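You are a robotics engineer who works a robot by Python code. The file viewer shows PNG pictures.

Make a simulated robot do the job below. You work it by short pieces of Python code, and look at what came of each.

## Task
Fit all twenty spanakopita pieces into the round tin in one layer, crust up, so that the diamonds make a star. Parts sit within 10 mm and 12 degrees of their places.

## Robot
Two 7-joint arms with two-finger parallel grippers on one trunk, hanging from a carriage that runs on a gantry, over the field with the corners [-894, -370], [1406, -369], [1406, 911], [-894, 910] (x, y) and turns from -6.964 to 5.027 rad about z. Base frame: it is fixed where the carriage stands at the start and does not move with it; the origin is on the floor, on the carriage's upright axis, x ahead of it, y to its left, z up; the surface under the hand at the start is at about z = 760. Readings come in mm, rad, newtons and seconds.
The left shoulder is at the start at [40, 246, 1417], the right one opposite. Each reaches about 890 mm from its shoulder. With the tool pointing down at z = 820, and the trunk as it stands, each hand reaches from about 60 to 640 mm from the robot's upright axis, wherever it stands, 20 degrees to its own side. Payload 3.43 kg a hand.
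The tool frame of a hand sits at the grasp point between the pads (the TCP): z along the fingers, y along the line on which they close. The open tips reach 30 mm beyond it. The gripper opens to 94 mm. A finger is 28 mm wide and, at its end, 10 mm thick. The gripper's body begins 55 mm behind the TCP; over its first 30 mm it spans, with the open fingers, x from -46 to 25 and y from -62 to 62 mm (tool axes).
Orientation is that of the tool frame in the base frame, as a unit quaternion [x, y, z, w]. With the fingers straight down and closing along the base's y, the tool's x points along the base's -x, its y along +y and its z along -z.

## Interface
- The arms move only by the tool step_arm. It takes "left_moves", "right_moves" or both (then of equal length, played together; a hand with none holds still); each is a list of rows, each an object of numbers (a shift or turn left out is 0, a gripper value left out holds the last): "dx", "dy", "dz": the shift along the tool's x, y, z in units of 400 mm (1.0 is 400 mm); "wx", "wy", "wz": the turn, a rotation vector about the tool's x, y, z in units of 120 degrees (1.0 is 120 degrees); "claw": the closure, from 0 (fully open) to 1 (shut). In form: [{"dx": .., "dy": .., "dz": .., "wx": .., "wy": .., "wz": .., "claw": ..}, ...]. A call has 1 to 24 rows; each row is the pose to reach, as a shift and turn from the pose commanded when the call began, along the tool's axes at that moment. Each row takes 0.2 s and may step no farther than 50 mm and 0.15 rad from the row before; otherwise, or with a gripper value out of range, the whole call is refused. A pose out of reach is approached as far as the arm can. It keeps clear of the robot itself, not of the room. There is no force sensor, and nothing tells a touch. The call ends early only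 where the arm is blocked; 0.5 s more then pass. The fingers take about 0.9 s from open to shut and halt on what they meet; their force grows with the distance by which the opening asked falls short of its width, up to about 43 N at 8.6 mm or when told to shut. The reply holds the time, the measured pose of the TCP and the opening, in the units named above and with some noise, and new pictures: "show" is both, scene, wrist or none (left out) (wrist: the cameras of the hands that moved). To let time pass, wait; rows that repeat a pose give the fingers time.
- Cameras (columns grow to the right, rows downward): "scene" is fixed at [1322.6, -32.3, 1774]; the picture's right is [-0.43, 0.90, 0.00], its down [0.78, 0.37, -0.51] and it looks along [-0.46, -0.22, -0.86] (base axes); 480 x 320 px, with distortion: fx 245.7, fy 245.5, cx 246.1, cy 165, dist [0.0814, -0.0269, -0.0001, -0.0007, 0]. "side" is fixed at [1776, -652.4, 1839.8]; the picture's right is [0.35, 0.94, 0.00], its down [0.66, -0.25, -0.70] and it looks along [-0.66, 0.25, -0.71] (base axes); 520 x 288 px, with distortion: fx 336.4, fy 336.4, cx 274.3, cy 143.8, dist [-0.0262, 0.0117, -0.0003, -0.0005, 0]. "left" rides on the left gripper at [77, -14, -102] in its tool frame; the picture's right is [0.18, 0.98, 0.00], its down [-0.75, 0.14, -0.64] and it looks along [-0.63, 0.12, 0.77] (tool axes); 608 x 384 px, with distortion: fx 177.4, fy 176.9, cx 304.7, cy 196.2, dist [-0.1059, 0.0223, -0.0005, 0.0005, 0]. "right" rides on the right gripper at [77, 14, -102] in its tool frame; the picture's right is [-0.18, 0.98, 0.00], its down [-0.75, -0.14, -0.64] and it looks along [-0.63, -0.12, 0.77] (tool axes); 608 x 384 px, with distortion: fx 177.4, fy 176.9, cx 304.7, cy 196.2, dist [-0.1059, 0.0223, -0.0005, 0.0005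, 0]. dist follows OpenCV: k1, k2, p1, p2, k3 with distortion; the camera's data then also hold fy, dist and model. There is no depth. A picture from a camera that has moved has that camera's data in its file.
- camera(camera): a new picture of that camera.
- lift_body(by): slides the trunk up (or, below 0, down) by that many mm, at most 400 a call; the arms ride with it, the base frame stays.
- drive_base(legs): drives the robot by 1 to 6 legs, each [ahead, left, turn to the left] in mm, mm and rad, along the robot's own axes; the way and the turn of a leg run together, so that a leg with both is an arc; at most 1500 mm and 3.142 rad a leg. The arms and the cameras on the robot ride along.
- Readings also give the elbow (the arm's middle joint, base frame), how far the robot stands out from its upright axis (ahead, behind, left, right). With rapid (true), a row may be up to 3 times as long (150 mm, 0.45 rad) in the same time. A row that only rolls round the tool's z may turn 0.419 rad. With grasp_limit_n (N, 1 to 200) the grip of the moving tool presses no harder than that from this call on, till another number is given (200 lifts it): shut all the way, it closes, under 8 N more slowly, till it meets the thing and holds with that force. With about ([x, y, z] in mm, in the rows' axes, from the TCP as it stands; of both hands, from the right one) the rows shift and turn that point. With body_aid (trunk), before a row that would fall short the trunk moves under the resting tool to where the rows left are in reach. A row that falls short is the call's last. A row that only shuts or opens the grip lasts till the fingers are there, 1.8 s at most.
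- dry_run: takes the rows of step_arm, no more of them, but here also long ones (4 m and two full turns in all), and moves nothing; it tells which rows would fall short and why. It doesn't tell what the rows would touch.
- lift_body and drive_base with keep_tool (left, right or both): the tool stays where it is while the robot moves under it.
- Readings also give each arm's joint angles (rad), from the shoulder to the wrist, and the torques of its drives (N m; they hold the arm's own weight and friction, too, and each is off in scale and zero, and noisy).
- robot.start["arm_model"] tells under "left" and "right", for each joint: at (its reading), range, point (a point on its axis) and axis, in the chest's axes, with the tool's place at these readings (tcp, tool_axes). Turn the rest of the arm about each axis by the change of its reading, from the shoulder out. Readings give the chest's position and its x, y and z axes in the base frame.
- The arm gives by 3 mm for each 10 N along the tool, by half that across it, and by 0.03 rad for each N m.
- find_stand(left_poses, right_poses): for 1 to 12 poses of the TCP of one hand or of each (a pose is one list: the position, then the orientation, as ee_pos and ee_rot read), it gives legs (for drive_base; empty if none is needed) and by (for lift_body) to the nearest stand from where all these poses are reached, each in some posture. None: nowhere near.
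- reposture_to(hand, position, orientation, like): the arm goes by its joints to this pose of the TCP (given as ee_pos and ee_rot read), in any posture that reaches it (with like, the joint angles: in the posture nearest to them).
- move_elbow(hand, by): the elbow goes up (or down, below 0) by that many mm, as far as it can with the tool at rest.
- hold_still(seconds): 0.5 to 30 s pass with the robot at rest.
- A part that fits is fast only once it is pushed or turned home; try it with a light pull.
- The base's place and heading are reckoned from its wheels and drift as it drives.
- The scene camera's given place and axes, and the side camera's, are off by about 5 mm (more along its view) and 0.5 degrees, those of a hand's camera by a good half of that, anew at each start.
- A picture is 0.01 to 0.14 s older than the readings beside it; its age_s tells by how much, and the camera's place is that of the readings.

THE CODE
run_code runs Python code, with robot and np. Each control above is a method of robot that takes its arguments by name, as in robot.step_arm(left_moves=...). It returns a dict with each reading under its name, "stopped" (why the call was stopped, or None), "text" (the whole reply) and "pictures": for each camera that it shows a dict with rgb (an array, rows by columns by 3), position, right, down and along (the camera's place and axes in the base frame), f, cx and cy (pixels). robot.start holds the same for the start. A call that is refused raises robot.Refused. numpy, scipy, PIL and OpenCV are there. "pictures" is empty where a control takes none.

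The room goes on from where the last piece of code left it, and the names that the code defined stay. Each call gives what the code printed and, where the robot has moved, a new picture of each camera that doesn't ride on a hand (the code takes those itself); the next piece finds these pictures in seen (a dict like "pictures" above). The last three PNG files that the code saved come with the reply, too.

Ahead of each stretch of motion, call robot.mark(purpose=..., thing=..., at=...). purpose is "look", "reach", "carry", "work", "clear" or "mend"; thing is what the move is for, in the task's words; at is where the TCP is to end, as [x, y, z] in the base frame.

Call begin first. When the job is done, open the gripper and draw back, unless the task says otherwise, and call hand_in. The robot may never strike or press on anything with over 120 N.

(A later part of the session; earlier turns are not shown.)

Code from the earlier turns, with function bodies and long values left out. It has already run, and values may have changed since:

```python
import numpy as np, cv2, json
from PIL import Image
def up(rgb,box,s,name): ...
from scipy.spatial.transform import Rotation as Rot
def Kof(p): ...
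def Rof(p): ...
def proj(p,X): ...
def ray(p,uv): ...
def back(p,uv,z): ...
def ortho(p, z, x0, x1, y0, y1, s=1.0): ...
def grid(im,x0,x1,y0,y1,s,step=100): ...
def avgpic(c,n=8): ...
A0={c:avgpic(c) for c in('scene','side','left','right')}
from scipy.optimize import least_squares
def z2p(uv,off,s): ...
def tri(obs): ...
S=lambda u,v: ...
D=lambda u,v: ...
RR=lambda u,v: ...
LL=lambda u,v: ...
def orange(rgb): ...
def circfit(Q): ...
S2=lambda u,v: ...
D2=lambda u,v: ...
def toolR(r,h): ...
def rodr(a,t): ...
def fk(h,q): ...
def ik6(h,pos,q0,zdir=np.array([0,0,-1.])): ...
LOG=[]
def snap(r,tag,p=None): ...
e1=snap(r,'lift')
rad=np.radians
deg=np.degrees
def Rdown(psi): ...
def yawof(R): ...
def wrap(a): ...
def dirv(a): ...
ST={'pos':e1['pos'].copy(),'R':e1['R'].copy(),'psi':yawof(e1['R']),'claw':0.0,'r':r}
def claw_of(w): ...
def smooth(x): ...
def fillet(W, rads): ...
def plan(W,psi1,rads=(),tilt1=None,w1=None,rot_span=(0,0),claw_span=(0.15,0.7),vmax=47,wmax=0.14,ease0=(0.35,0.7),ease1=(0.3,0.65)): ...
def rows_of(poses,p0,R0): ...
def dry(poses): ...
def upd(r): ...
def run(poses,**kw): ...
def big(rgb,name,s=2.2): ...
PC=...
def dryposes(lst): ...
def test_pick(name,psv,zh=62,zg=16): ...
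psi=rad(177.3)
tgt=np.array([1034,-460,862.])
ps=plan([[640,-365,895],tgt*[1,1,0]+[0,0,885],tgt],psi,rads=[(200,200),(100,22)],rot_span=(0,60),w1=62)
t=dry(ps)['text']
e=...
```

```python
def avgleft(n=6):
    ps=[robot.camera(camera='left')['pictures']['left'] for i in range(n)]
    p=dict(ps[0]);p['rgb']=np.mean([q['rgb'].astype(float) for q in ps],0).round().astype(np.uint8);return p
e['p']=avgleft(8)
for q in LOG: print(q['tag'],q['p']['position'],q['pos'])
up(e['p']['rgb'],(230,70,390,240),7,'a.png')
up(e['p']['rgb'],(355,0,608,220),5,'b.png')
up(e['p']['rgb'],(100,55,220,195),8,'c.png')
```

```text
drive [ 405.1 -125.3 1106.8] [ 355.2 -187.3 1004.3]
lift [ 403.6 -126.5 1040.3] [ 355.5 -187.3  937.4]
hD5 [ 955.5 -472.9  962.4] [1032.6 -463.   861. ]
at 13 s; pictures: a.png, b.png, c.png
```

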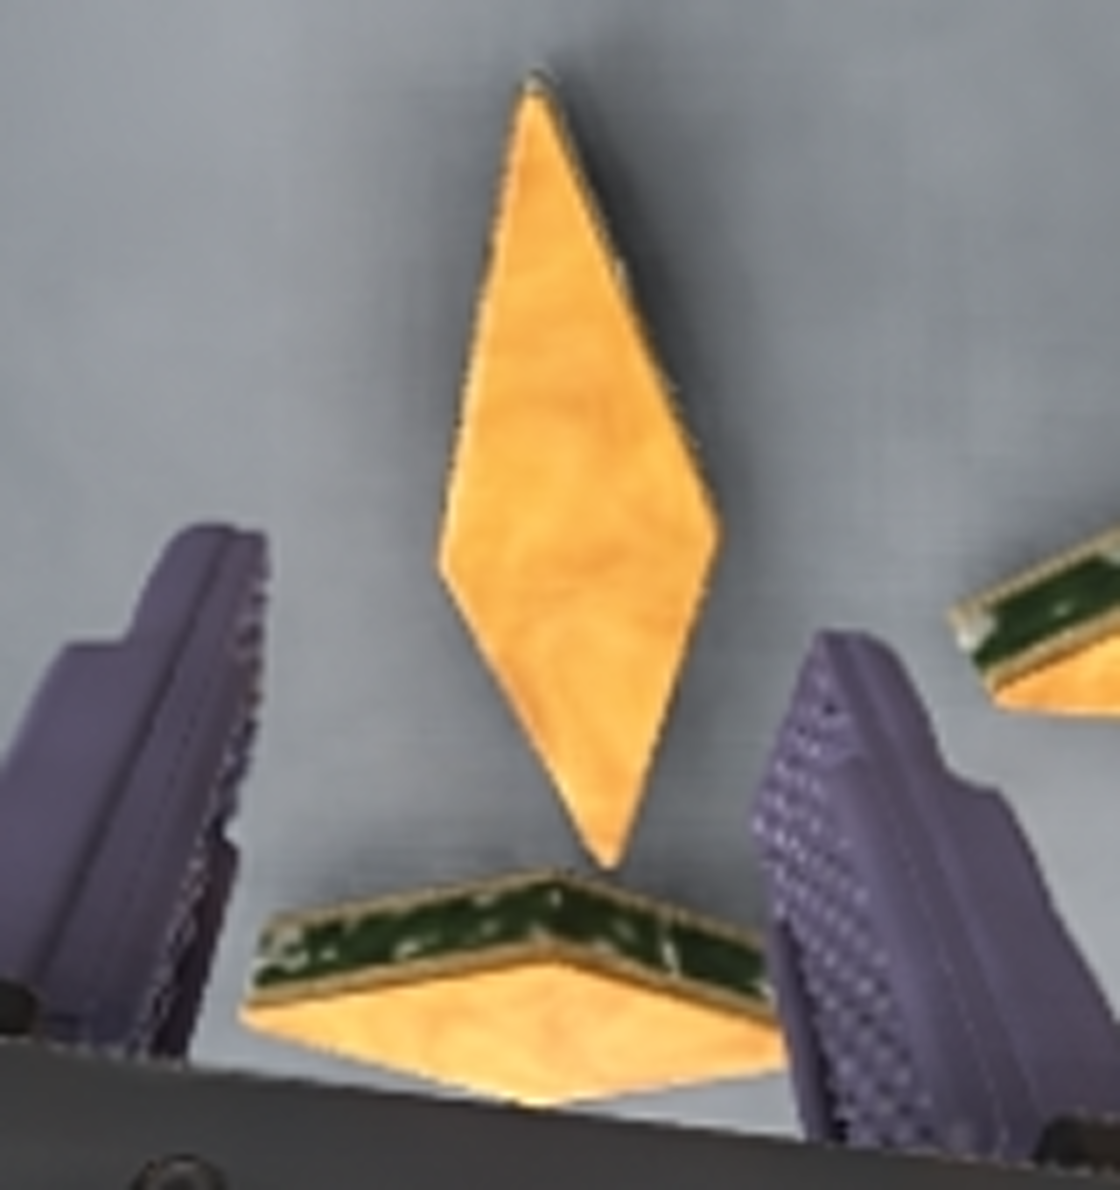

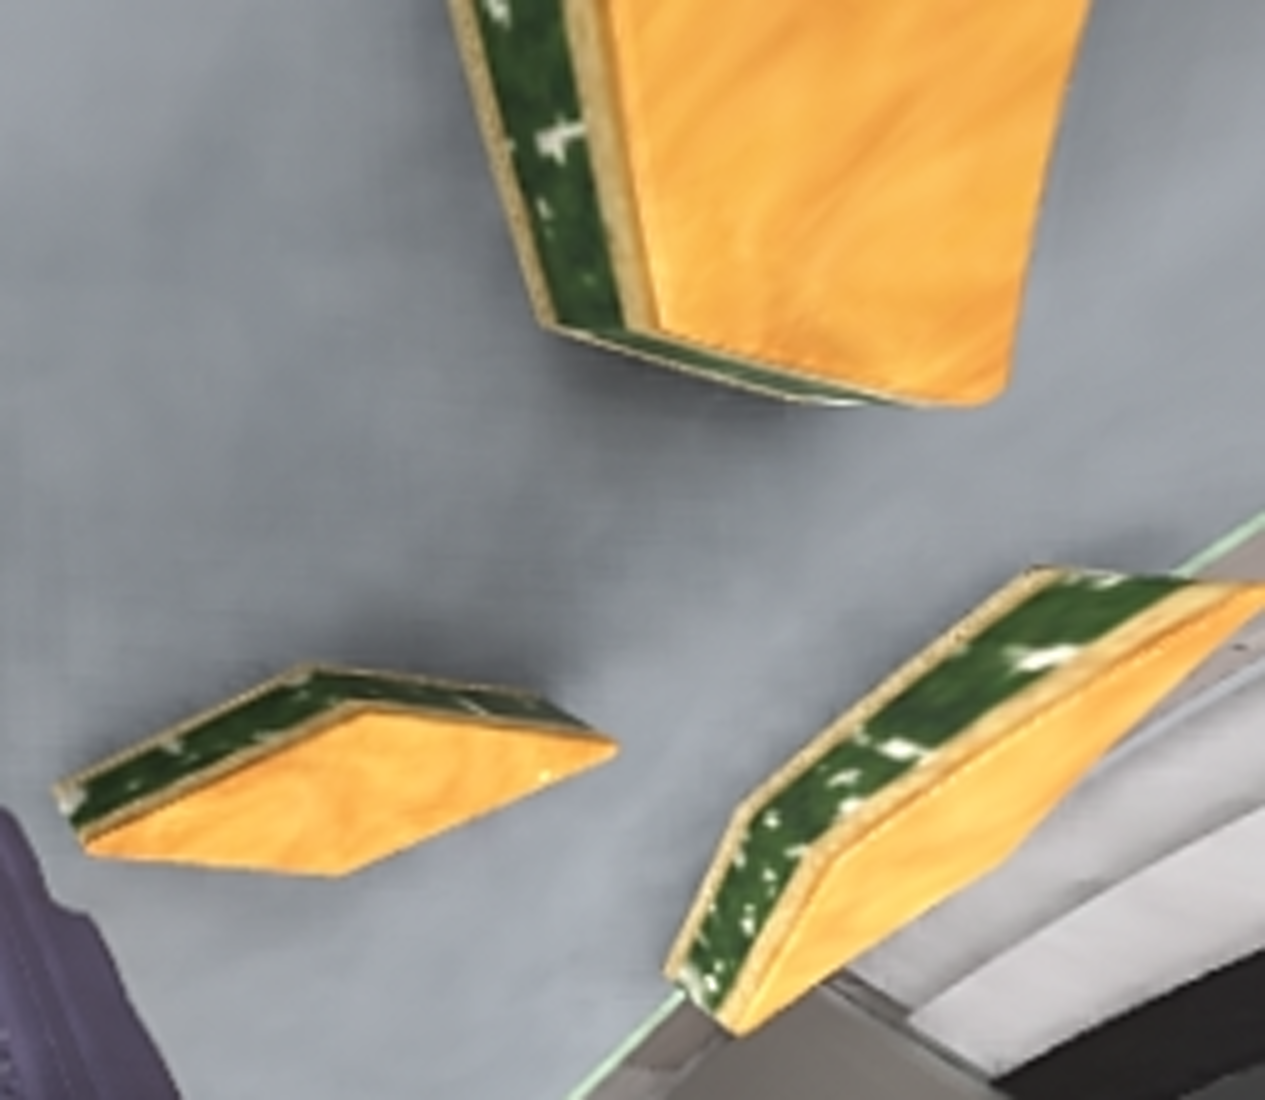

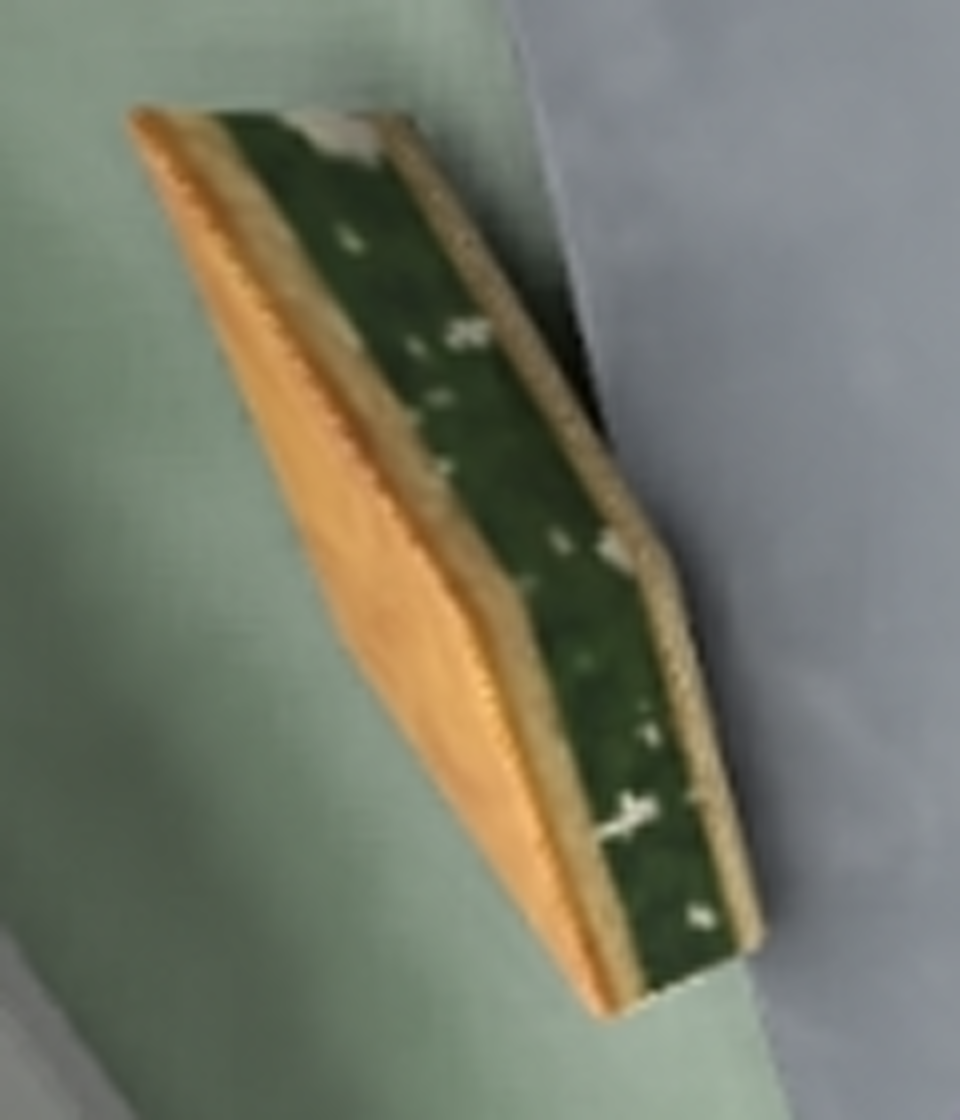

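```python
SH=dict(a=61.,b=19.8,H=28.,g1=8.,g2=24.,hT=59.,al=36.,Ra=130.)
def outline(kind,S):
    if kind=='D': return np.array([[S['a'],0],[0,S['b']],[-S['a'],0],[0,-S['b']]])
    ap=np.array([S['hT']-20,0]);c=np.array([S['Ra']-20,0]);d=np.array([-np.cos(rad(S['al'])),np.sin(rad(S['al']))])
    o=ap-c;t=-o@d+np.sqrt((o@d)**2-o@o+S['Ra']**2);k=ap+t*d;ph=np.arcsin(k[1]/S['Ra'])
    an=np.linspace(ph,-ph,7)
    return np.vstack([ap,np.c_[c[0]-S['Ra']*np.cos(an),S['Ra']*np.sin(an)]])
def poseR(v): return Rot.from_rotvec([rad(v[4]),rad(v[5]),0]).as_matrix()@rodr([0,0,1],rad(v[3]))
def samples(kind):
    if kind=='D': return [(i,t) for i in range(4) for t in np.linspace(.12,.88,14)]
    return [(i,t) for i in(0,7) for t in np.linspace(.1,.9,14)]+[(i,t) for i in range(1,7) for t in(.2,.5,.8) if not((i==1 and t<.4) or (i==6 and t>.6))]
def locpts(kind,S,ei,t,lev):
    O=outline(kind,S);p=O[ei]*(1-t[:,None])+O[(ei+1)%len(O)]*t[:,None]
    return np.c_[p,-np.array([0,S['g1'],S['g2'],S['H']])[lev]]
def planes(kind,S,v):
    O=outline(kind,S);E=np.roll(O,-1,0)-O;n=np.c_[E[:,1],-E[:,0]];n/=np.linalg.norm(n,axis=1,keepdims=True)
    N=np.vstack([np.c_[n,np.zeros(len(n))],[0,0,1],[0,0,-1]]);d=np.r_[(n*O).sum(1),0,S['H']]
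    Nw=N@poseR(v).T;return Nw,d+Nw@np.array(v[:3])
def boxplanes(R,t,lo,hi):
    N=np.vstack([np.eye(3),-np.eye(3)])@R.T;return N,np.r_[hi,-np.array(lo)]+N@t
def blocked(c,X,pl,grow=0.):
    N,d=pl;D=X-c;den=D@N.T;num=(d+grow-N@c)[None,:]
    with np.errstate(divide='ignore',invalid='ignore'): tt=num/den
    t0=np.where(den<0,tt,-np.inf).max(1);t1=np.where(den>0,tt,np.inf).min(1)
    return (t0<t1)&(t0<0.995)&(t1>0)
# hand-eye: nominal from the pictures, plus a correction HE (tool-frame shift, rotvec)
C0=np.array([77,-14,-102.]);RC0=Rof(LOG[2]['p'])@LOG[2]['R']
RC0=Rof(A0['left'])@toolR(robot.start,'left')
HE=np.zeros(6)
def toolpose(e):
    Rt=Rof(e['p']).T@RC0;t=e['p']['position']-Rt@C0
    return Rt,0.5*(t+e['pos']) if e.get('mix',True) else t
def camof(e,he=None,dv=None):
    he=HE if he is None else he;dv=e.get('dv',np.zeros(6)) if dv is None else dv
    Rt,t=toolpose(e);Rt=Rot.from_rotvec(dv[3:]).as_matrix()@Rt;t=t+dv[:3]
    Rc=RC0@Rot.from_rotvec(he[3:]).as_matrix().T@Rt.T
    p=dict(e['p']);p['position']=t+Rt@(C0+he[:3]);p['right'],p['down'],p['along']=Rc;p['Rt'],p['t']=Rt,t
    return p
BODY=np.zeros((384,608),np.uint8);cv2.fillPoly(BODY,[(np.array([(415,462),(945,520),(990,630),(1110,845),(170,845),(350,570)])/2.2).astype(np.int32)],1);BODY=cv2.dilate(BODY,np.ones((5,5),np.uint8))
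TIN=dict(x=404.,y=-317.,z=793.,R=137.)
def measure(e,name,scene,rng=2.,p=None,levs=(0,1,2)):
    p=camof(e) if p is None else p;kind=name[0];v=scene[name];c=p['position'];R=poseR(v)
    sm=samples(kind);ei=np.array([s[0] for s in sm]*len(levs));t=np.array([s[1] for s in sm]*len(levs));lev=np.repeat(levs,len(sm))
    W=lambda t_,l_=lev: locpts(kind,SH,ei,t_,l_)@R.T+v[:3]
    X=W(t);uv=proj(p,X);tan=proj(p,W(t+0.01))-uv;tan/=np.linalg.norm(tan,axis=1,keepdims=True)+1e-12
    n=np.c_[tan[:,1],-tan[:,0]];N,d=planes(kind,SH,v);front=(N[ei]@c-d[ei])>0
    ref=np.where((lev==0)[:,None],proj(p,X+N[ei])-uv,proj(p,X-R[:,2])-uv);n*=np.sign((n*ref).sum(1))[:,None]
    side=((proj(p,W(t,np.full_like(lev,1)))-proj(p,W(t,np.full_like(lev,0))))*n).sum(1)
    ok=np.where(lev==0,True,front&(np.abs(side)>1.6))&(uv[:,0]>6)&(uv[:,0]<601)&(uv[:,1]>6)&(uv[:,1]<377)
    cc=(X-c)@Rof(p).T;ok&=(np.hypot(cc[:,0],cc[:,1])<2.0*cc[:,2])
    ok&=BODY[np.clip(uv[:,1],0,383).astype(int),np.clip(uv[:,0],0,607).astype(int)]==0
    for k,w in scene.items():
        if k!=name and np.hypot(w[0]-v[0],w[1]-v[1])<260:
            ok&=~blocked(c,X,planes(k[0],SH,w),0.)|False
            ok&=~((lev>0)&blocked(c,X-2.5*R[:,2],planes(k[0],SH,w),0.))
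    h=e['w']/2
    for s in(1,-1):
        for lo,hi in(([-16,h-1.0,-60],[16,h+12,32]),([-18,h+2,-60],[18,h+21,10])):
            lo=list(lo);hi=list(hi)
            if s<0: lo[1],hi[1]=-hi[1],-lo[1]
            ok&=~blocked(c,X,boxplanes(p['Rt'],p['t'],lo,hi),0.7)
    # tin wall
    low=X[:,2]<TIN['z']+1;Q=c+(X-c)*((TIN['z']+1-c[2])/(X[:,2]-c[2]))[:,None]
    inX=np.hypot(X[:,0]-TIN['x'],X[:,1]-TIN['y'])<TIN['R'];inQ=np.hypot(Q[:,0]-TIN['x'],Q[:,1]-TIN['y'])<TIN['R']-3
    ok&=~(low&(inX!=inQ))
    if 'f32' not in e: e['f32']=e['p']['rgb'].astype(np.float32)
    s=np.arange(-rng-1,rng+1.01,0.125);prof=0
    for o in(-1,0,1):
        G=(uv[:,None]+n[:,None]*s[None,:,None]+tan[:,None]*o).astype(np.float32)
        prof=prof+cv2.remap(e['f32'],G[...,0],G[...,1],cv2.INTER_CUBIC)/3
    g=prof[:,8:]-prof[:,:-8];s2=s[4:-4];lum=g@np.array([.45,.45,.1]);col=(g[...,0]-g[...,2])
    sc=np.where((lev==0)[:,None],np.maximum(np.maximum(-lum,0)+0.15*np.maximum(-col,0),0.6*np.maximum(-col,0)),np.where((lev==1)[:,None],-lum,lum))
    j=np.argmax(sc*np.exp(-0.5*(s2/(rng*1.2))**2),1);ar=np.arange(len(j))
    for it in range(8):
        jl=np.clip(j-1,0,len(s2)-1);jr=np.clip(j+1,0,len(s2)-1);j=np.where(sc[ar,jl]>sc[ar,j],jl,np.where(sc[ar,jr]>sc[ar,j],jr,j))
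    pk=sc[ar,j];ok&=(j>0)&(j<len(s2)-1)&(pk>10)
    wgt=np.clip(sc-0.6*pk[:,None],0,None)*(np.abs(s2[None]-s2[j][:,None])<1.0);off=(wgt*s2).sum(1)/(wgt.sum(1)+1e-9)
    wt=np.where(lev==0,np.where(front,0.35,1.),0.6)*np.clip(pk/40,0.3,1)
    return dict(name=name,ei=ei[ok],t=t[ok],lev=lev[ok],uv=(uv+n*off[:,None])[ok],n=n[ok],w=wt[ok],front=front[ok])
def resid(m,p,v,S=None):
    X=locpts(m['name'][0],S or SH,m['ei'],m['t'],m['lev'])@poseR(v).T+v[:3]
    return ((proj(p,X)-m['uv'])*m['n']).sum(1)*m['w']
def fitpiece(es,name,scene,free=(0,1,3),rngs=(5,3,2,1.5,1.5),levs=(0,1,2),prior=None):
    es=es if isinstance(es,list) else [es];free=list(free);cams=[camof(e) for e in es];v0=np.array(scene[name],float)
    for rg in rngs:
        v=np.array(scene[name],float);ms=[measure(e,name,scene,rg,p,levs) for e,p in zip(es,cams)]
        if sum(len(m['t']) for m in ms)<8: return None
        def f(x):
            w=v.copy();w[free]=x;return np.concatenate([resid(m,p,w) for m,p in zip(ms,cams) if len(m['t'])]+[(w-v0)*(0.02 if prior is None else prior)])
        r=least_squares(f,v[free],loss='soft_l1',f_scale=0.3 if rg<=2 else 1.);v[free]=r.x;scene[name]=v
    return dict(n=sum(len(m['t']) for m in ms),rms=round(float(np.sqrt(np.mean(r.fun[:-6]**2))),2),ms=ms)
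def overlay(e,scene,box,s,name=None,ms=(),bot=False):
    x0,y0,x1,y1=box;p=camof(e);im=cv2.resize(e['p']['rgb'][y0:y1,x0:x1],None,fx=s,fy=s,interpolation=cv2.INTER_CUBIC)
    T=lambda uv:(((uv-[x0,y0]+0.5)*s-0.5)*16).round().astype(np.int32)
    for k,v in scene.items():
        O=outline(k[0],SH);O=np.vstack([np.linspace(O[i],O[(i+1)%len(O)],8) for i in range(len(O))])
        for dz,colr in([(0,(0,0,255))]+([(SH['H'],(255,0,255))] if bot else [])):
            X=np.c_[O,np.full(len(O),-dz)]@poseR(v).T+v[:3];cc=(X-p['position'])@Rof(p).T
            if (np.hypot(cc[:,0],cc[:,1])<2.6*cc[:,2]).all(): cv2.polylines(im,[T(proj(p,X))],True,colr,1,cv2.LINE_AA,4)
    for m in ms:
        for q in T(m['uv']): cv2.circle(im,(int(q[0]),int(q[1])),24,(255,0,0),-1,cv2.LINE_AA,4)
    if name: Image.fromarray(im).save(name)
    return im
SC={k:np.array([*v,0,0],float) for k,v in PC.items()}
SC['D8'][4]=25
e=LOG[2]
for z in(800,):
    for uvs in([(533,75),(440,567),(610,875),(720,535)],): print(back(camof(e),z2p(uvs,(230,70),7),z).round(1))
o=fitpiece(e,'D5',SC,rngs=(8,5,3,2,2));print(SC['D5'].round(1),o['n'],o['rms'])
overlay(e,SC,(100,0,608,260),2.8,'a.png',o['ms'],True)
```

```text
[[ 970.7 -470.5  800. ]
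 [1033.3 -475.   800. ]
 [1085.6 -441.1  800. ]
 [1023.1 -436.8  800. ]]
[1028.4 -456.2  800.    14.6    0.     0. ] 56 0.12
at 13 s; pictures: a.png
```

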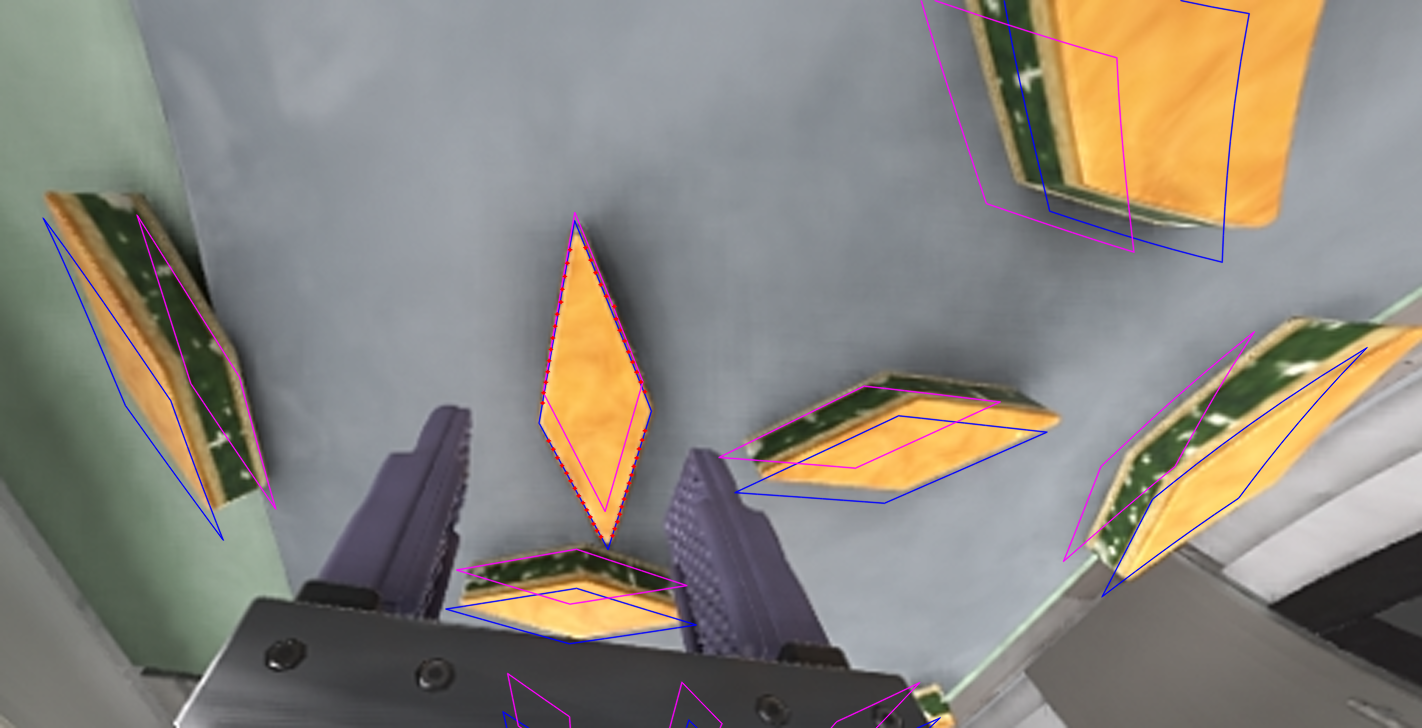

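```python
def coarse(e,name,scene,rad_=16,dth=10):
    p=camof(e);v=np.array(scene[name],float);Wd=90
    f=ortho(p,v[2],v[0]-Wd,v[0]+Wd,v[1]-Wd,v[1]+Wd,1.).astype(np.float32)[:180,:180]
    pb=dict(p);pb['rgb']=(1-BODY)*255;vis=ortho(pb,v[2],v[0]-Wd,v[0]+Wd,v[1]-Wd,v[1]+Wd,1.)[:180,:180]>128
    m=((f[...,0]-f[...,2]>55)&(f[...,0]>f[...,1]*1.13)&(f[...,0]>130)).astype(np.float32)
    purple=(f[...,2]>f[...,1]+8)&(f[...,0]>f[...,1]+2)
    m=np.where(vis&~purple,2*m-1,0).astype(np.float32);best=None
    for d in np.arange(-dth,dth+.1,2.):
        O=outline(name[0],SH)@rodr([0,0,1],rad(v[3]+d))[:2,:2].T;T=np.zeros((141,141),np.uint8)
        cv2.fillPoly(T,[((O*[1,-1]+70)*16).round().astype(np.int32)],1,8,4)
        K=T*1.5-0.5*cv2.dilate(T,np.ones((5,5),np.uint8))
        cr=cv2.matchTemplate(m,K.astype(np.float32),cv2.TM_CCORR);yy,xx=np.mgrid[:cr.shape[0],:cr.shape[1]]
        cr=np.where(np.hypot(xx-20,yy-20)<=rad_,cr-0.3*((xx-20)**2+(yy-20)**2)-0.3*d*d,-1e9);j=np.unravel_index(cr.argmax(),cr.shape)
        if best is None or cr[j]>best[0]: best=(cr[j],j[1]-20,20-j[0],d)
    v[0]+=best[1];v[1]+=best[2];v[3]+=best[3];scene[name]=v;return best
for k in SC:
    if k!='D5': SC[k][:2]+=[-6,4]
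ms=[]
for k in('D3','D9','D1','D6','D5'):
    b=coarse(e,k,SC);o=fitpiece(e,k,SC);print(k,b,SC[k].round(1),o['n'],o['rms']);ms+=o['ms']
o=fitpiece(e,'D8',SC,free=(0,1,2,3,4,5),rngs=(8,6,4,3,2,2));print(SC['D8'].round(1),o['n'],o['rms']);ms+=o['ms']
overlay(e,SC,(100,0,608,260),2.8,'a.png',ms,True)
FP=[(62.1,(1,-1),z2p((266,535),(230,70),7)),(62.1,(1,1),z2p((817,633),(230,70),7)),(62.1,(-1,1),z2p((752,815),(230,70),7)),
(93.7,(1,-1),z2p((438,60),(150,130),4.5)),(93.7,(1,1),z2p((970,152),(150,130),4.5)),(93.7,(-1,1),z2p((918,265),(150,130),4.5)),(93.7,(-1,-1),z2p((436,205),(150,130),4.5))]
def toolcam(he):
    p=dict(A0['left']);p['position']=C0+he[:3];p['right'],p['down'],p['along']=RC0@Rot.from_rotvec(he[3:]).as_matrix().T;return p
def ff(x,pr=1.):
    p=toolcam(np.r_[x[:3],0,0,0]);return np.r_[np.concatenate([proj(p,[s[0]*(14+x[3]),s[1]*(w/2+x[4]),30])-uv for w,s,uv in FP]),x[3:]*pr]
for pr in(100,0.01):
    r_=least_squares(ff,np.zeros(5),args=(pr,));print(r_.x.round(2),r_.fun.round(1))
```

```text
D3 (np.float64(2567.3), np.int64(-2), np.int64(-1), np.float64(-2.0)) [1021.8 -334.8  800.   111.8    0.     0. ] 110 0.15
D9 (np.float64(2201.7), np.int64(1), np.int64(2), np.float64(4.0)) [ 916.4 -322.3  800.    69.6    0.     0. ] 78 0.24
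D1 (np.float64(2445.5), np.int64(-6), np.int64(2), np.float64(0.0)) [1014.1 -182.1  800.     7.4    0.     0. ] 108 0.29
D6 (np.float64(1947.4), np.int64(-4), np.int64(-1), np.float64(0.0)) [1127.5 -445.7  800.    93.     0.     0. ] 68 0.2
D5 (np.float64(2738.0), np.int64(0), np.int64(0), np.float64(0.0)) [1028.4 -456.2  800.    14.6    0.     0. ] 56 0.12
[ 1.0364e+03 -6.2880e+02  7.8870e+02  1.7700e+01  2.6300e+01 -1.0000e+00] 112 0.13
[-3.29  0.02  6.77 -0.    0.  ] [ 0.2  0.   0.4 -0.4 -0.6  1.2 -0.2 -0.2  0.  -0.4 -0.5  1.3  0.6 -1.4
 -0.   0. ]
[-3.49  0.05  6.92 -0.35  0.03] [ 0.1  0.3  0.4 -0.2 -0.4  0.9 -0.3  0.1 -0.  -0.1 -0.2  1.   0.5 -1.9
 -0.   0. ]
at 13 s; pictures: a.png
```

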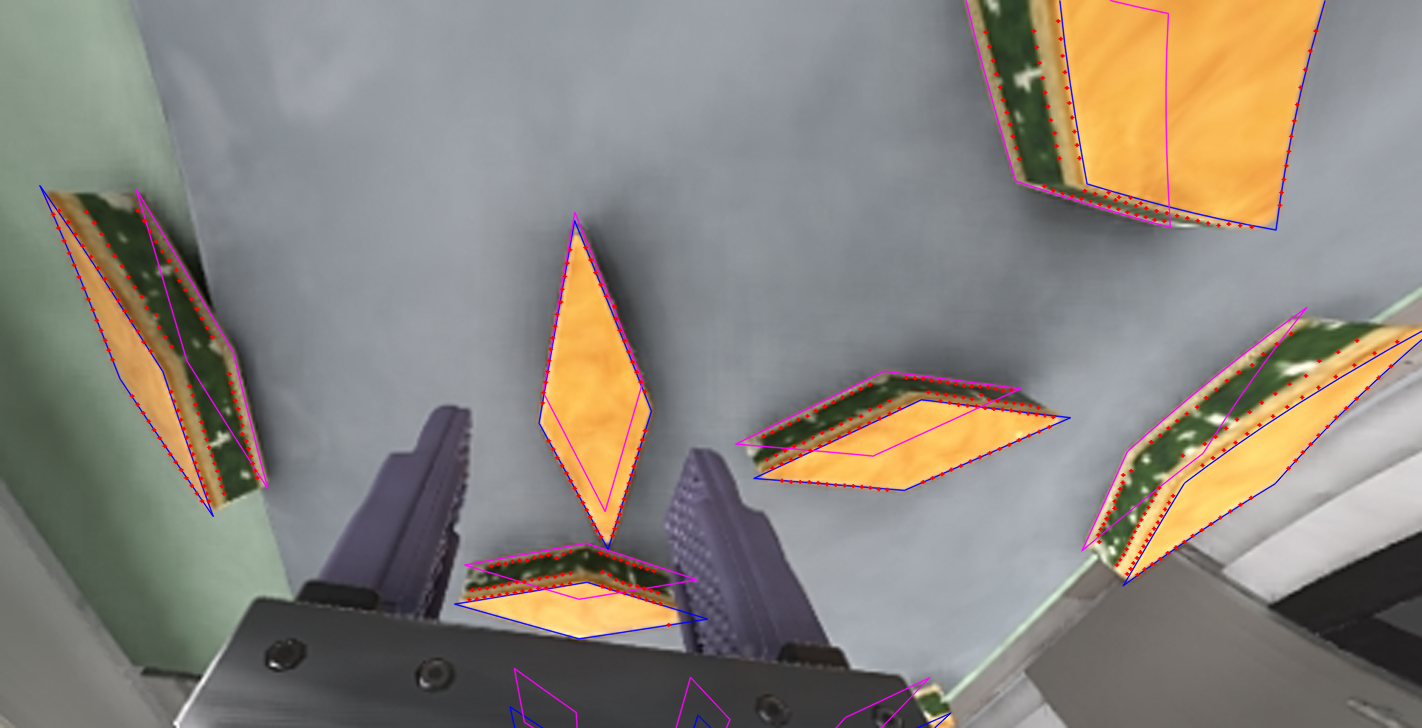

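```python
RCR=Rof(A0['right'])@toolR(robot.start,'right')
FR=[(94.3,(1,-1),z2p((137,520),(220,80),6)),(94.3,(-1,-1),z2p((203,660),(220,80),6)),(94.3,(1,1),z2p((826,398),(220,80),6))]
def fr(x):
    p=dict(A0['right']);p['position']=np.array([77,14,-102.])+x;p['right'],p['down'],p['along']=RCR
    return np.concatenate([proj(p,[s[0]*14,s[1]*w/2,30])-uv for w,s,uv in FR])
r_=least_squares(fr,np.zeros(3));print(r_.x,r_.fun.round(1))
pr_=robot.camera(camera='right')['pictures']['right']
a=cv2.resize(e1['p']['rgb'][155:215,345:405],None,fx=11,fy=11,interpolation=cv2.INTER_CUBIC)
b=cv2.resize(e['p']['rgb'][155:215,328:388],None,fx=11,fy=11,interpolation=cv2.INTER_CUBIC)
c=cv2.resize(e1['p']['rgb'][135:195,200:260],None,fx=11,fy=11,interpolation=cv2.INTER_CUBIC)
d=cv2.resize(e['p']['rgb'][135:195,220:280],None,fx=11,fy=11,interpolation=cv2.INTER_CUBIC)
Image.fromarray((255*(np.vstack([np.hstack([a,b]),np.hstack([c,d])])/255.)**0.7).astype(np.uint8)).save('a.png')
```

```text
[-0.23966478  4.15012394  3.28000915] [-0.2 -0.9  0.7  1.5 -0.4 -0.4]
at 13 s; pictures: a.png
```

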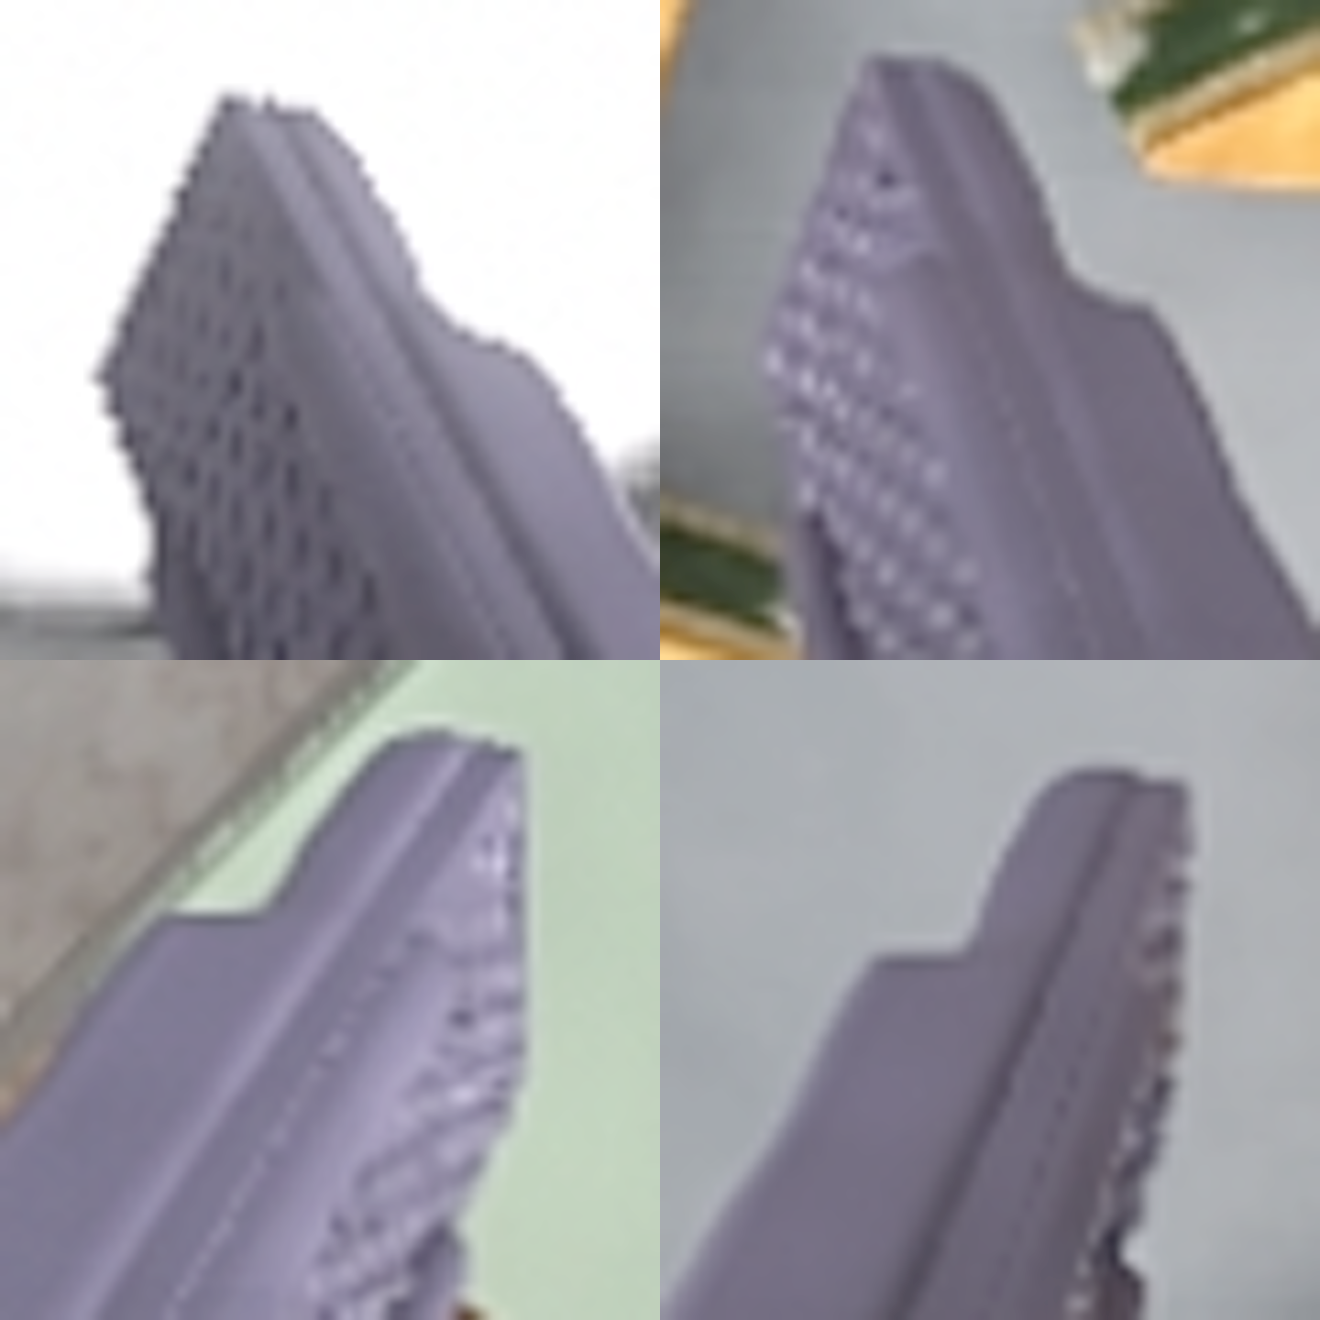

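```python
FP=[(93.7,(1,1),z2p((222,95),(345,155),11)),(93.7,(-1,1),z2p((97,378),(345,155),11)),(62.1,(1,1),z2p((208,57),(328,155),11)),(62.1,(-1,1),z2p((102,355),(328,155),11)),(93.7,(1,-1),z2p((524,92),(200,135),11)),(62.1,(1,-1),z2p((527,123),(220,135),11))]
for pr in(100,0.01):
    r_=least_squares(ff,np.zeros(5),args=(pr,));print(r_.x.round(2),r_.fun.round(1))
HE=np.array([-3.,0,5.5,0,0,0]);SH.update(a=60.3,b=19.6)
for k in SC: SC[k][2]-=3.7;SC[k][0]+=3
for k in('D3','D9','D1','D6','D5'):
    o=fitpiece(e,k,SC);print(k,SC[k].round(1),o['n'],o['rms'])
def here(e):
    p=camof(e);ST['pos']=p['t'].copy();ST['R']=p['Rt'].copy();ST['psi']+=wrap(yawof(ST['R'])-ST['psi'])
here(e)
v=SC['D5'];psi=rad(v[3]-18+180);tgt=np.array([v[0],v[1],v[2]+30-15])
ps=plan([tgt+[0,0,22],tgt],psi,rads=[(12,12)],rot_span=(0,18),vmax=20,ease0=(0.6,),ease1=(0.45,))
print(len(ps),[ (p-tgt).round(1) for p,_,_ in ps])
ps.append((ps[-1][0],ps[-1][1],None));ps.append((ps[-1][0],ps[-1][1],1.0))
robot.mark(purpose='reach',thing='spanakopita diamond',at=[float(x) for x in tgt])
r=run(ps,grasp_limit_n=10);e=snap(r,'gD5',avgleft());big(e['p']['rgb'],'a.png')
```

```text
[-3.12 -0.06  6.14 -0.    0.  ] [ 0.2 -0.3 -0.4  0.7  0.1 -0.3 -0.5  0.2 -0.1 -0.3  0.5  0.2 -0.   0. ]
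[-1.89 -0.28  3.73 -0.12  0.86] [ 0.1 -0.2 -0.2  0.2  0.3 -0.1 -0.1 -0.3 -0.1 -0.   0.1  0.4 -0.   0. ]
D3 [1024.1 -336.4  796.3  111.8    0.     0. ] 109 0.16
D9 [ 919.7 -324.1  796.3   69.5    0.     0. ] 78 0.27
D1 [1016.5 -185.4  796.3    7.5    0.     0. ] 107 0.32
D6 [1128.7 -446.2  796.3   93.     0.     0. ] 71 0.21
D5 [1030.6 -456.5  796.3   14.6    0.     0. ] 56 0.12
4 [array([ 1.4, -4.2, 39.8]), array([ 0.3, -0.9, 23.8]), array([0. , 0. , 7.4]), array([0., 0., 0.])]
t 16.4 rows 6 pos [1032.4 -454.9  813.4] err [1.8 1.6 2.1] rot err [0.23 0.11 0.24] w 37.5 q [-0.005, 0.131, 1.154, 1.492, 0.904, -1.644, 0.311]
gD5 cam in tool [  77.5   -14.55 -101.69]
at 16 s; pictures: scene, side, a.png
```

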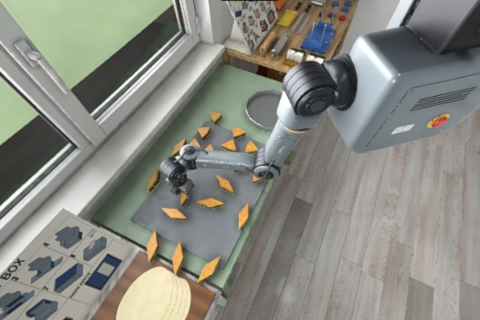

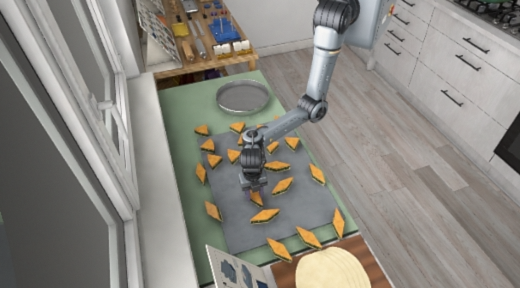

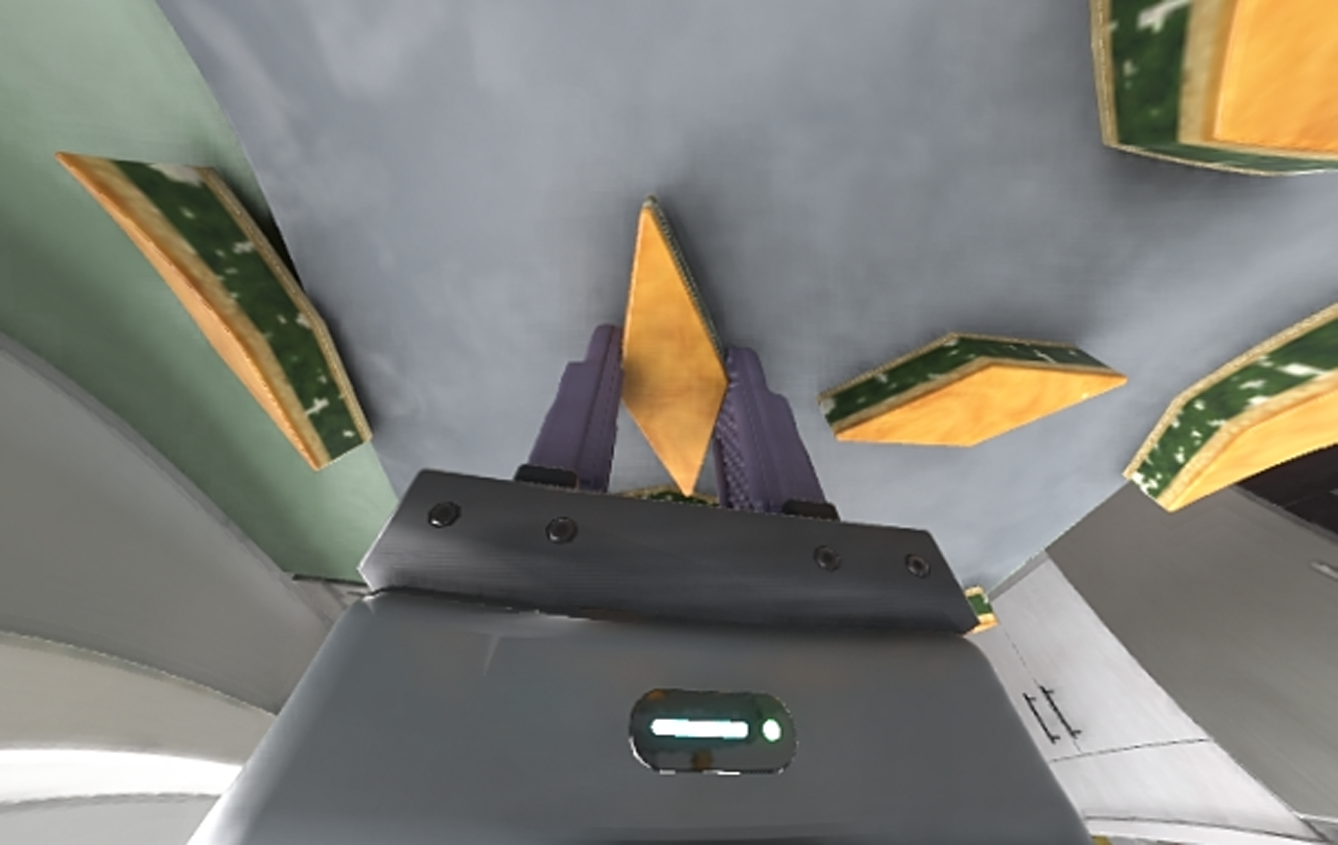

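```python
print(r['text'])
eh,eg=LOG[2],LOG[3]
for q in(eh,eg):
    Rt=Rof(q['p']).T@RC0;print('from pic',(q['p']['position']-Rt@C0).round(1),'read',q['pos'],'rot diff',deg(Rot.from_matrix(Rt@q['R'].T).as_rotvec()).round(2),'tilt',deg(Rot.from_matrix(Rt@Rdown(yawof(Rt)).T).as_rotvec()).round(2),deg(yawof(Rt)).round(2))
SC['D8']=np.array([1038.5,-626.5,785.5,17.7,26.3,-1.]);o=fitpiece(eh,'D8',SC,free=(0,1,2,3,4,5));print(SC['D8'].round(1))
for q in(eh,eg):
    S_={k:v.copy() for k,v in SC.items()}
    for k in('D3','D9','D1','D8','D5'):
        o=fitpiece(q,k,S_,free=(0,1,2,3) if k!='D8' else (0,1,2,3,4,5),rngs=(6,4,3,2,1.5,1.5));print(q['tag'],k,S_[k].round(1),o['n'],o['rms'])
```

```text
t: 16.4
left_ee_pos: [1032.4, -454.9, 813.4]
left_ee_rot: [0.028, 1.0, 0.002, -0.001]
left_width: 37.5
left_joint angles: [-0.005, 0.131, 1.154, 1.492, 0.904, -1.644, 0.311]
left_joint torques: [3.63, 11.87, -0.06, 8.34, -0.01, -0.1, -0.04]
left_elbow: [873.8, -158.4, 1018.5]
right_ee_pos: [315.0, 157.4, 1012.2]
right_ee_rot: [0.937, 0.349, 0.0, 0.0]
right_width: 94.3
right_joint angles: [1.346, 1.223, -1.642, 2.494, -1.457, -0.272, 2.829]
right_joint torques: [10.44, 2.61, 5.95, 1.93, -0.03, 0.11, -0.04]
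right_elbow: [203.2, 418.5, 1314.6]
left joints allow a turn about the tool's z of: [5.236, -3.142]
trunk travel left (down, up): [-503.0, 278.0]
robot x, y, heading: [703.8, 114.4, -2.429]
stands out: [347.0, 94.0, 700.0, 618.0]
chest position: [703.9, 115.7, 1351.1]
chest axes: [[-0.756, -0.6546, 0.0], [0.6546, -0.756, 0.0], [0.0, 0.0, 1.0]]
from pic [1033.1 -463.   860.3] read [1032.6 -463.   861. ] rot diff [-0.08  0.13  0.19] tilt [-0.2   0.02  0.  ] 177.21
from pic [1031.9 -455.6  813.1] read [1032.4 -454.9  813.4] rot diff [ 0.03  0.01 -0.17] tilt [ 0.26  0.12 -0.  ] 176.62
[ 1.039e+03 -6.283e+02  7.839e+02  1.760e+01  2.610e+01 -1.000e+00]
hD5 D3 [1024.2 -336.1  796.   111.8    0.     0. ] 109 0.16
hD5 D9 [ 919.7 -321.6  794.2   69.9    0.     0. ] 79 0.23
hD5 D1 [1017.4 -179.8  793.1    7.2    0.     0. ] 109 0.26
hD5 D8 [ 1.039e+03 -6.283e+02  7.839e+02  1.760e+01  2.610e+01 -1.000e+00] 112 0.13
hD5 D5 [1030.2 -456.6  796.9   14.6    0.     0. ] 56 0.11
gD5 D3 [1025.8 -334.3  795.9  111.6    0.     0. ] 110 0.14
gD5 D9 [ 919.9 -312.7  787.7   69.5    0.     0. ] 51 0.2
gD5 D1 [1021.3 -174.7  792.7    7.6    0.     0. ] 68 0.21
gD5 D8 [1040.2 -629.8  784.2   18.    25.9   -1.1] 111 0.19
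gD5 D5 [1032.2 -455.1  796.    14.5    0.     0. ] 42 0.09
at 16 s; pictures: none, as the robot has not moved
```

```python
from scipy.sparse import lil_matrix
def BA(obs,inst,free_inst,free_sh=('a','b','g1','g2'),he_sig=None,sv=(0.6,rad(0.12)),zgroups=None,verbose=True,he0=None,commit=True,sig=0.5,fingers=True):
    """obs: list of (view, instance key, measurement); inst: key->pose"""
    global HE
    views=[];[views.append(o[0]) for o in obs if not any(o[0] is v for v in views)]
    keys=sorted(set(o[1] for o in obs));idx={};x0=[]
    def add(k,vals): idx[k]=slice(len(x0),len(x0)+len(vals));x0.extend(vals)
    add('he',HE);add('sh',[SH[k] for k in free_sh])
    for i,v in enumerate(views): add(('v',i),v.get('dv',np.zeros(6)))
    for k in keys: add(('p',k),np.array(inst[k])[list(free_inst(k))])
    zg=zgroups or (lambda k:None);groups=sorted(set(g for g in map(zg,keys) if g))
    for g in groups: add(('z',g),[np.mean([inst[k][2] for k in keys if zg(k)==g])])
    x0=np.array(x0,float);he0=HE.copy() if he0 is None else he0;he_sig=np.full(6,1e-4) if he_sig is None else np.array(he_sig)
    vi=[[j for j,v in enumerate(views) if v is o[0]][0] for o in obs];svv=np.array([sv[0]]*3+[sv[1]]*3)
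    def unpack(x):
        S=dict(SH);S.update(zip(free_sh,x[idx['sh']]));I={}
        for k in keys:
            w=np.array(inst[k],float);w[list(free_inst(k))]=x[idx[('p',k)]]
            if zg(k): w[2]=x[idx[('z',zg(k))]][0]
            I[k]=w
        return S,I
    def f(x):
        S,I=unpack(x);he=x[idx['he']];cams=[camof(v,he,x[idx[('v',i)]]) for i,v in enumerate(views)]
        out=[]
        for o,j in zip(obs,vi):
            r_=resid(o[2],cams[j],I[o[1]],S);out.append(np.sign(r_)*np.sqrt(2*0.09*(np.sqrt(1+r_**2/0.09)-1))/sig)
        out+=[x[idx[('v',i)]]/svv for i in range(len(views))]+[(he-he0)/he_sig]
        return np.concatenate(out)
    n=len(f(x0));J=lil_matrix((n,len(x0)),dtype=int);row=0
    for o,j in zip(obs,vi):
        m=len(o[2]['t'])
        for k in ['he','sh',('v',j),('p',o[1])]+([('z',zg(o[1]))] if zg(o[1]) else []): J[row:row+m,idx[k]]=1
        row+=m
    for i in range(len(views)): J[row:row+6,idx[('v',i)]]=1;row+=6
    J[row:row+6,idx['he']]=1
    from scipy.optimize._numdiff import approx_derivative,group_columns
    J=J.tocsr();grp=group_columns(J);x=x0.copy()
    for it in range(7):
        f0=f(x);Jx=approx_derivative(f,x,method='2-point',abs_step=1e-6,sparsity=(J,grp),f0=f0);Hs=(Jx.T@Jx).toarray();Hs+=np.eye(len(x))*1e-4
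        x=x-np.linalg.solve(Hs,Jx.T@f0)
    sd=np.sqrt(np.diag(np.linalg.inv(Hs)));S,I=unpack(x)
    if verbose:
        print('rms',(np.sqrt(np.mean(f(x)[:row-6*len(views)]**2))*sig).round(3),'HE',x[:3].round(2),deg(x[3:6]).round(2),'sd',sd[:3].round(2),deg(sd[3:6]).round(2))
        print({k:(round(float(S[k]),2),round(float(s),2)) for k,s in zip(free_sh,sd[idx['sh']])},{g:(x[idx[('z',g)]].round(2),sd[idx[('z',g)]].round(2)) for g in groups})
        if verbose>1 or len(views)<9:
            for i,v in enumerate(views): d=x[idx[('v',i)]];print('  ',v['tag'],d[:3].round(2),deg(d[3:]).round(2))
    if commit:
        HE=x[:6].copy();SH.update(S);inst.update(I)
        for i,v in enumerate(views): v['dv']=x[idx[('v',i)]].copy()
    return S,I
OBS=[];INST={k:v.copy() for k,v in SC.items()}
def observe(e,names,scene,key=lambda k:k,free=None,rngs=(5,3,2,1.5,1.5),quiet=False):
    S_={k:v.copy() for k,v in scene.items()}
    for k in names:
        o=fitpiece(e,k,S_,free=free or ((0,1,2,3) if k!='D8' else (0,1,2,3,4,5)),rngs=rngs,prior=np.array([.02,.02,.2,.02,.02,.02]))
        if o and o['n']>=20 and o['rms']<0.33: OBS.append((e,key(k),o['ms'][0]));INST.setdefault(key(k),S_[k].copy())
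        if not quiet: print(e['tag'],k,S_[k].round(1),o and (o['n'],o['rms']))
    return S_
observe(eh,['D3','D9','D1','D8','D6'],SC);observe(eh,['D5'],SC);observe(eg,['D3','D1','D8','D9'],SC);observe(eg,['D5'],SC,key=lambda k:'D5g')
fi=lambda k:(0,1,2,3,4,5) if k=='D8' else (0,1,3)
zg=lambda k:None if k=='D8' else 'board'
BA(OBS,INST,fi,zgroups=zg,he_sig=[1e-3]*3+[rad(.3)]*3,sv=(3,rad(0.15)),commit=False)
S,I=BA(OBS,INST,fi,zgroups=zg,he_sig=[1e-3]*3+[rad(.3)]*3,commit=False)
for k in I: print(k,I[k].round(1))
```

```text
hD5 D3 [1024.2 -336.2  796.   111.8    0.     0. ] (109, 0.16)
hD5 D9 [ 919.7 -321.8  794.4   69.9    0.     0. ] (79, 0.24)
hD5 D1 [1017.4 -180.2  793.3    7.2    0.     0. ] (109, 0.26)
hD5 D8 [ 1.039e+03 -6.283e+02  7.839e+02  1.760e+01  2.610e+01 -1.000e+00] (112, 0.13)
hD5 D6 [1130.9 -445.4  793.9   92.7    0.     0. ] (72, 0.19)
hD5 D5 [1030.3 -456.6  796.8   14.6    0.     0. ] (56, 0.11)
gD5 D3 [1025.8 -334.3  795.9  111.6    0.     0. ] (110, 0.14)
gD5 D1 [1021.  -175.2  793.     7.5    0.     0. ] (67, 0.24)
gD5 D8 [1040.3 -629.8  784.2   18.    26.    -1.1] (111, 0.19)
gD5 D9 [ 920.8 -318.2  793.3   69.7    0.     0. ] (41, 0.19)
gD5 D5 [1032.2 -455.1  796.    14.5    0.     0. ] (42, 0.09)
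rms 0.13 HE [-3.  -0.   5.5] [ 0.25 -0.13  0.  ] sd [0. 0. 0.] [0.15 0.19 0.3 ]
{'a': (60.56, 4.92), 'b': (19.68, 1.6), 'g1': (7.07, 0.59), 'g2': (22.36, 1.82)} {'board': (array([796.2]), array([11.34]))}
   hD5 [0.51 0.7  0.07] [-0.04  0.01 -0.06]
   gD5 [-0.51 -0.7  -0.07] [-0.03 -0.04  0.06]
rms 0.131 HE [-3.  -0.   5.5] [ 0.21 -0.18  0.02] sd [0. 0. 0.] [0.14 0.18 0.3 ]
{'a': (60.5, 1.14), 'b': (19.65, 0.37), 'g1': (7.1, 0.18), 'g2': (22.39, 0.41)} {'board': (array([796.51]), array([2.56]))}
   hD5 [0.44 0.58 0.06] [-0.01  0.01 -0.07]
   gD5 [-0.44 -0.58 -0.06] [-0.02 -0.04  0.07]
D1 [1017.1 -188.2  796.5    7.5    0.     0. ]
D3 [1024.9 -337.2  796.5  111.8    0.     0. ]
D5 [1031.5 -456.6  796.5   14.5    0.     0. ]
D5g [1031.8 -456.1  796.5   14.5    0.     0. ]
D6 [1129.1 -446.1  796.5   92.8    0.     0. ]
D8 [ 1.0367e+03 -6.2230e+02  7.9140e+02  1.7100e+01  2.6100e+01 -9.0000e-01]
D9 [ 921.2 -325.2  796.5   69.5    0.     0. ]
at 16 s; pictures: none, as the robot has not moved
```

```python
SH.update(S)
for k in I:
    if k in SC: SC[k]=I[k].copy()
def inhand(e,name,guess,free=(0,1,2,3)):
    """guess: pose (R,t) of the piece in the tool frame -> fitted one"""
    p=camof(e);S_={name:topose(p['Rt']@guess[0],p['t']+p['Rt']@guess[1])}
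    o=fitpiece(e,name,S_,free=free,rngs=(4,2.5,1.5,1.5),prior=np.array([.02,.02,.1,.02,.1,.1]));v=S_[name]
    G=(p['Rt'].T@poseR(v),p['Rt'].T@(v[:3]-p['t']))
    print('in hand',G[1].round(2),'yaw',deg(np.arctan2(G[0][1,0],G[0][0,0])).round(2),'tilt',deg(G[0][:2,2]).round(1),o['n'],o['rms']);return G,v,o
def topose(R,t):
    z=R[:,2];ax=np.cross([0,0,1],z);s=np.linalg.norm(ax);rv=ax/s*np.arctan2(s,z[2]) if s>1e-9 else np.zeros(3)
    Rz=Rot.from_rotvec(-rv).as_matrix()@R;return np.array([*t,deg(yawof(Rz)),deg(rv[0]),deg(rv[1])])
def totool(e,v):
    p=camof(e);return (p['Rt'].T@poseR(v),p['Rt'].T@(v[:3]-p['t']))
G,v,o=inhand(eg,'D5',totool(eg,SC['D5']))
def toolfor(G,x,y,ztop,ang,psi_near,sym=True):
    """tool position and yaw (fingers straight down) that put the held piece at x,y,ztop, angle ang"""
    d=np.arctan2(G[0][1,0],G[0][0,0]);psi=rad(ang)+d;per=np.pi if sym else 2*np.pi
    psi+=per*np.round((psi_near-psi)/per);return np.array([x,y,ztop])-Rdown(psi)@G[1],psi
tgt,psi=toolfor(G,TIN['x']+67.5,TIN['y'],833,0,rad(162));print(tgt,deg(psi))
here(eg);p0=ST['pos']
ps=plan([p0*[1,1,0]+[0,0,872],tgt*[1,1,0]+[0,0,872],tgt],psi,rads=[(28,70),(60,20)],rot_span=(45,25),ease0=(0.25,0.55))
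t=dry(ps)['text'];print(len(ps),t)
if t.startswith('every'):
    robot.mark(purpose='carry',thing='spanakopita diamond',at=[float(tgt[0]),float(tgt[1]),803.])
    r=run(ps);e=snap(r,'cD5',avgleft());big(e['p']['rgb'],'a.png')
```

```text
in hand [-0.3   0.14 17.64] yaw 162.12 tilt [0.1 0.3] 42 0.08
[ 471.17102776 -317.04193556  850.63621718] 162.11726868824567
16 every row is in reach
t 20.0 rows 16 pos [ 470.7 -316.2  848.7] err [-0.5  0.8 -1.9] rot err [ 0.08 -0.24  0.16] w 37.5 q [0.192, 0.072, -0.44, 1.541, 0.88, -1.759, 1.669]
cD5 cam in tool [  77.89  -14.03 -103.32]
at 20 s; pictures: scene, side, a.png
```

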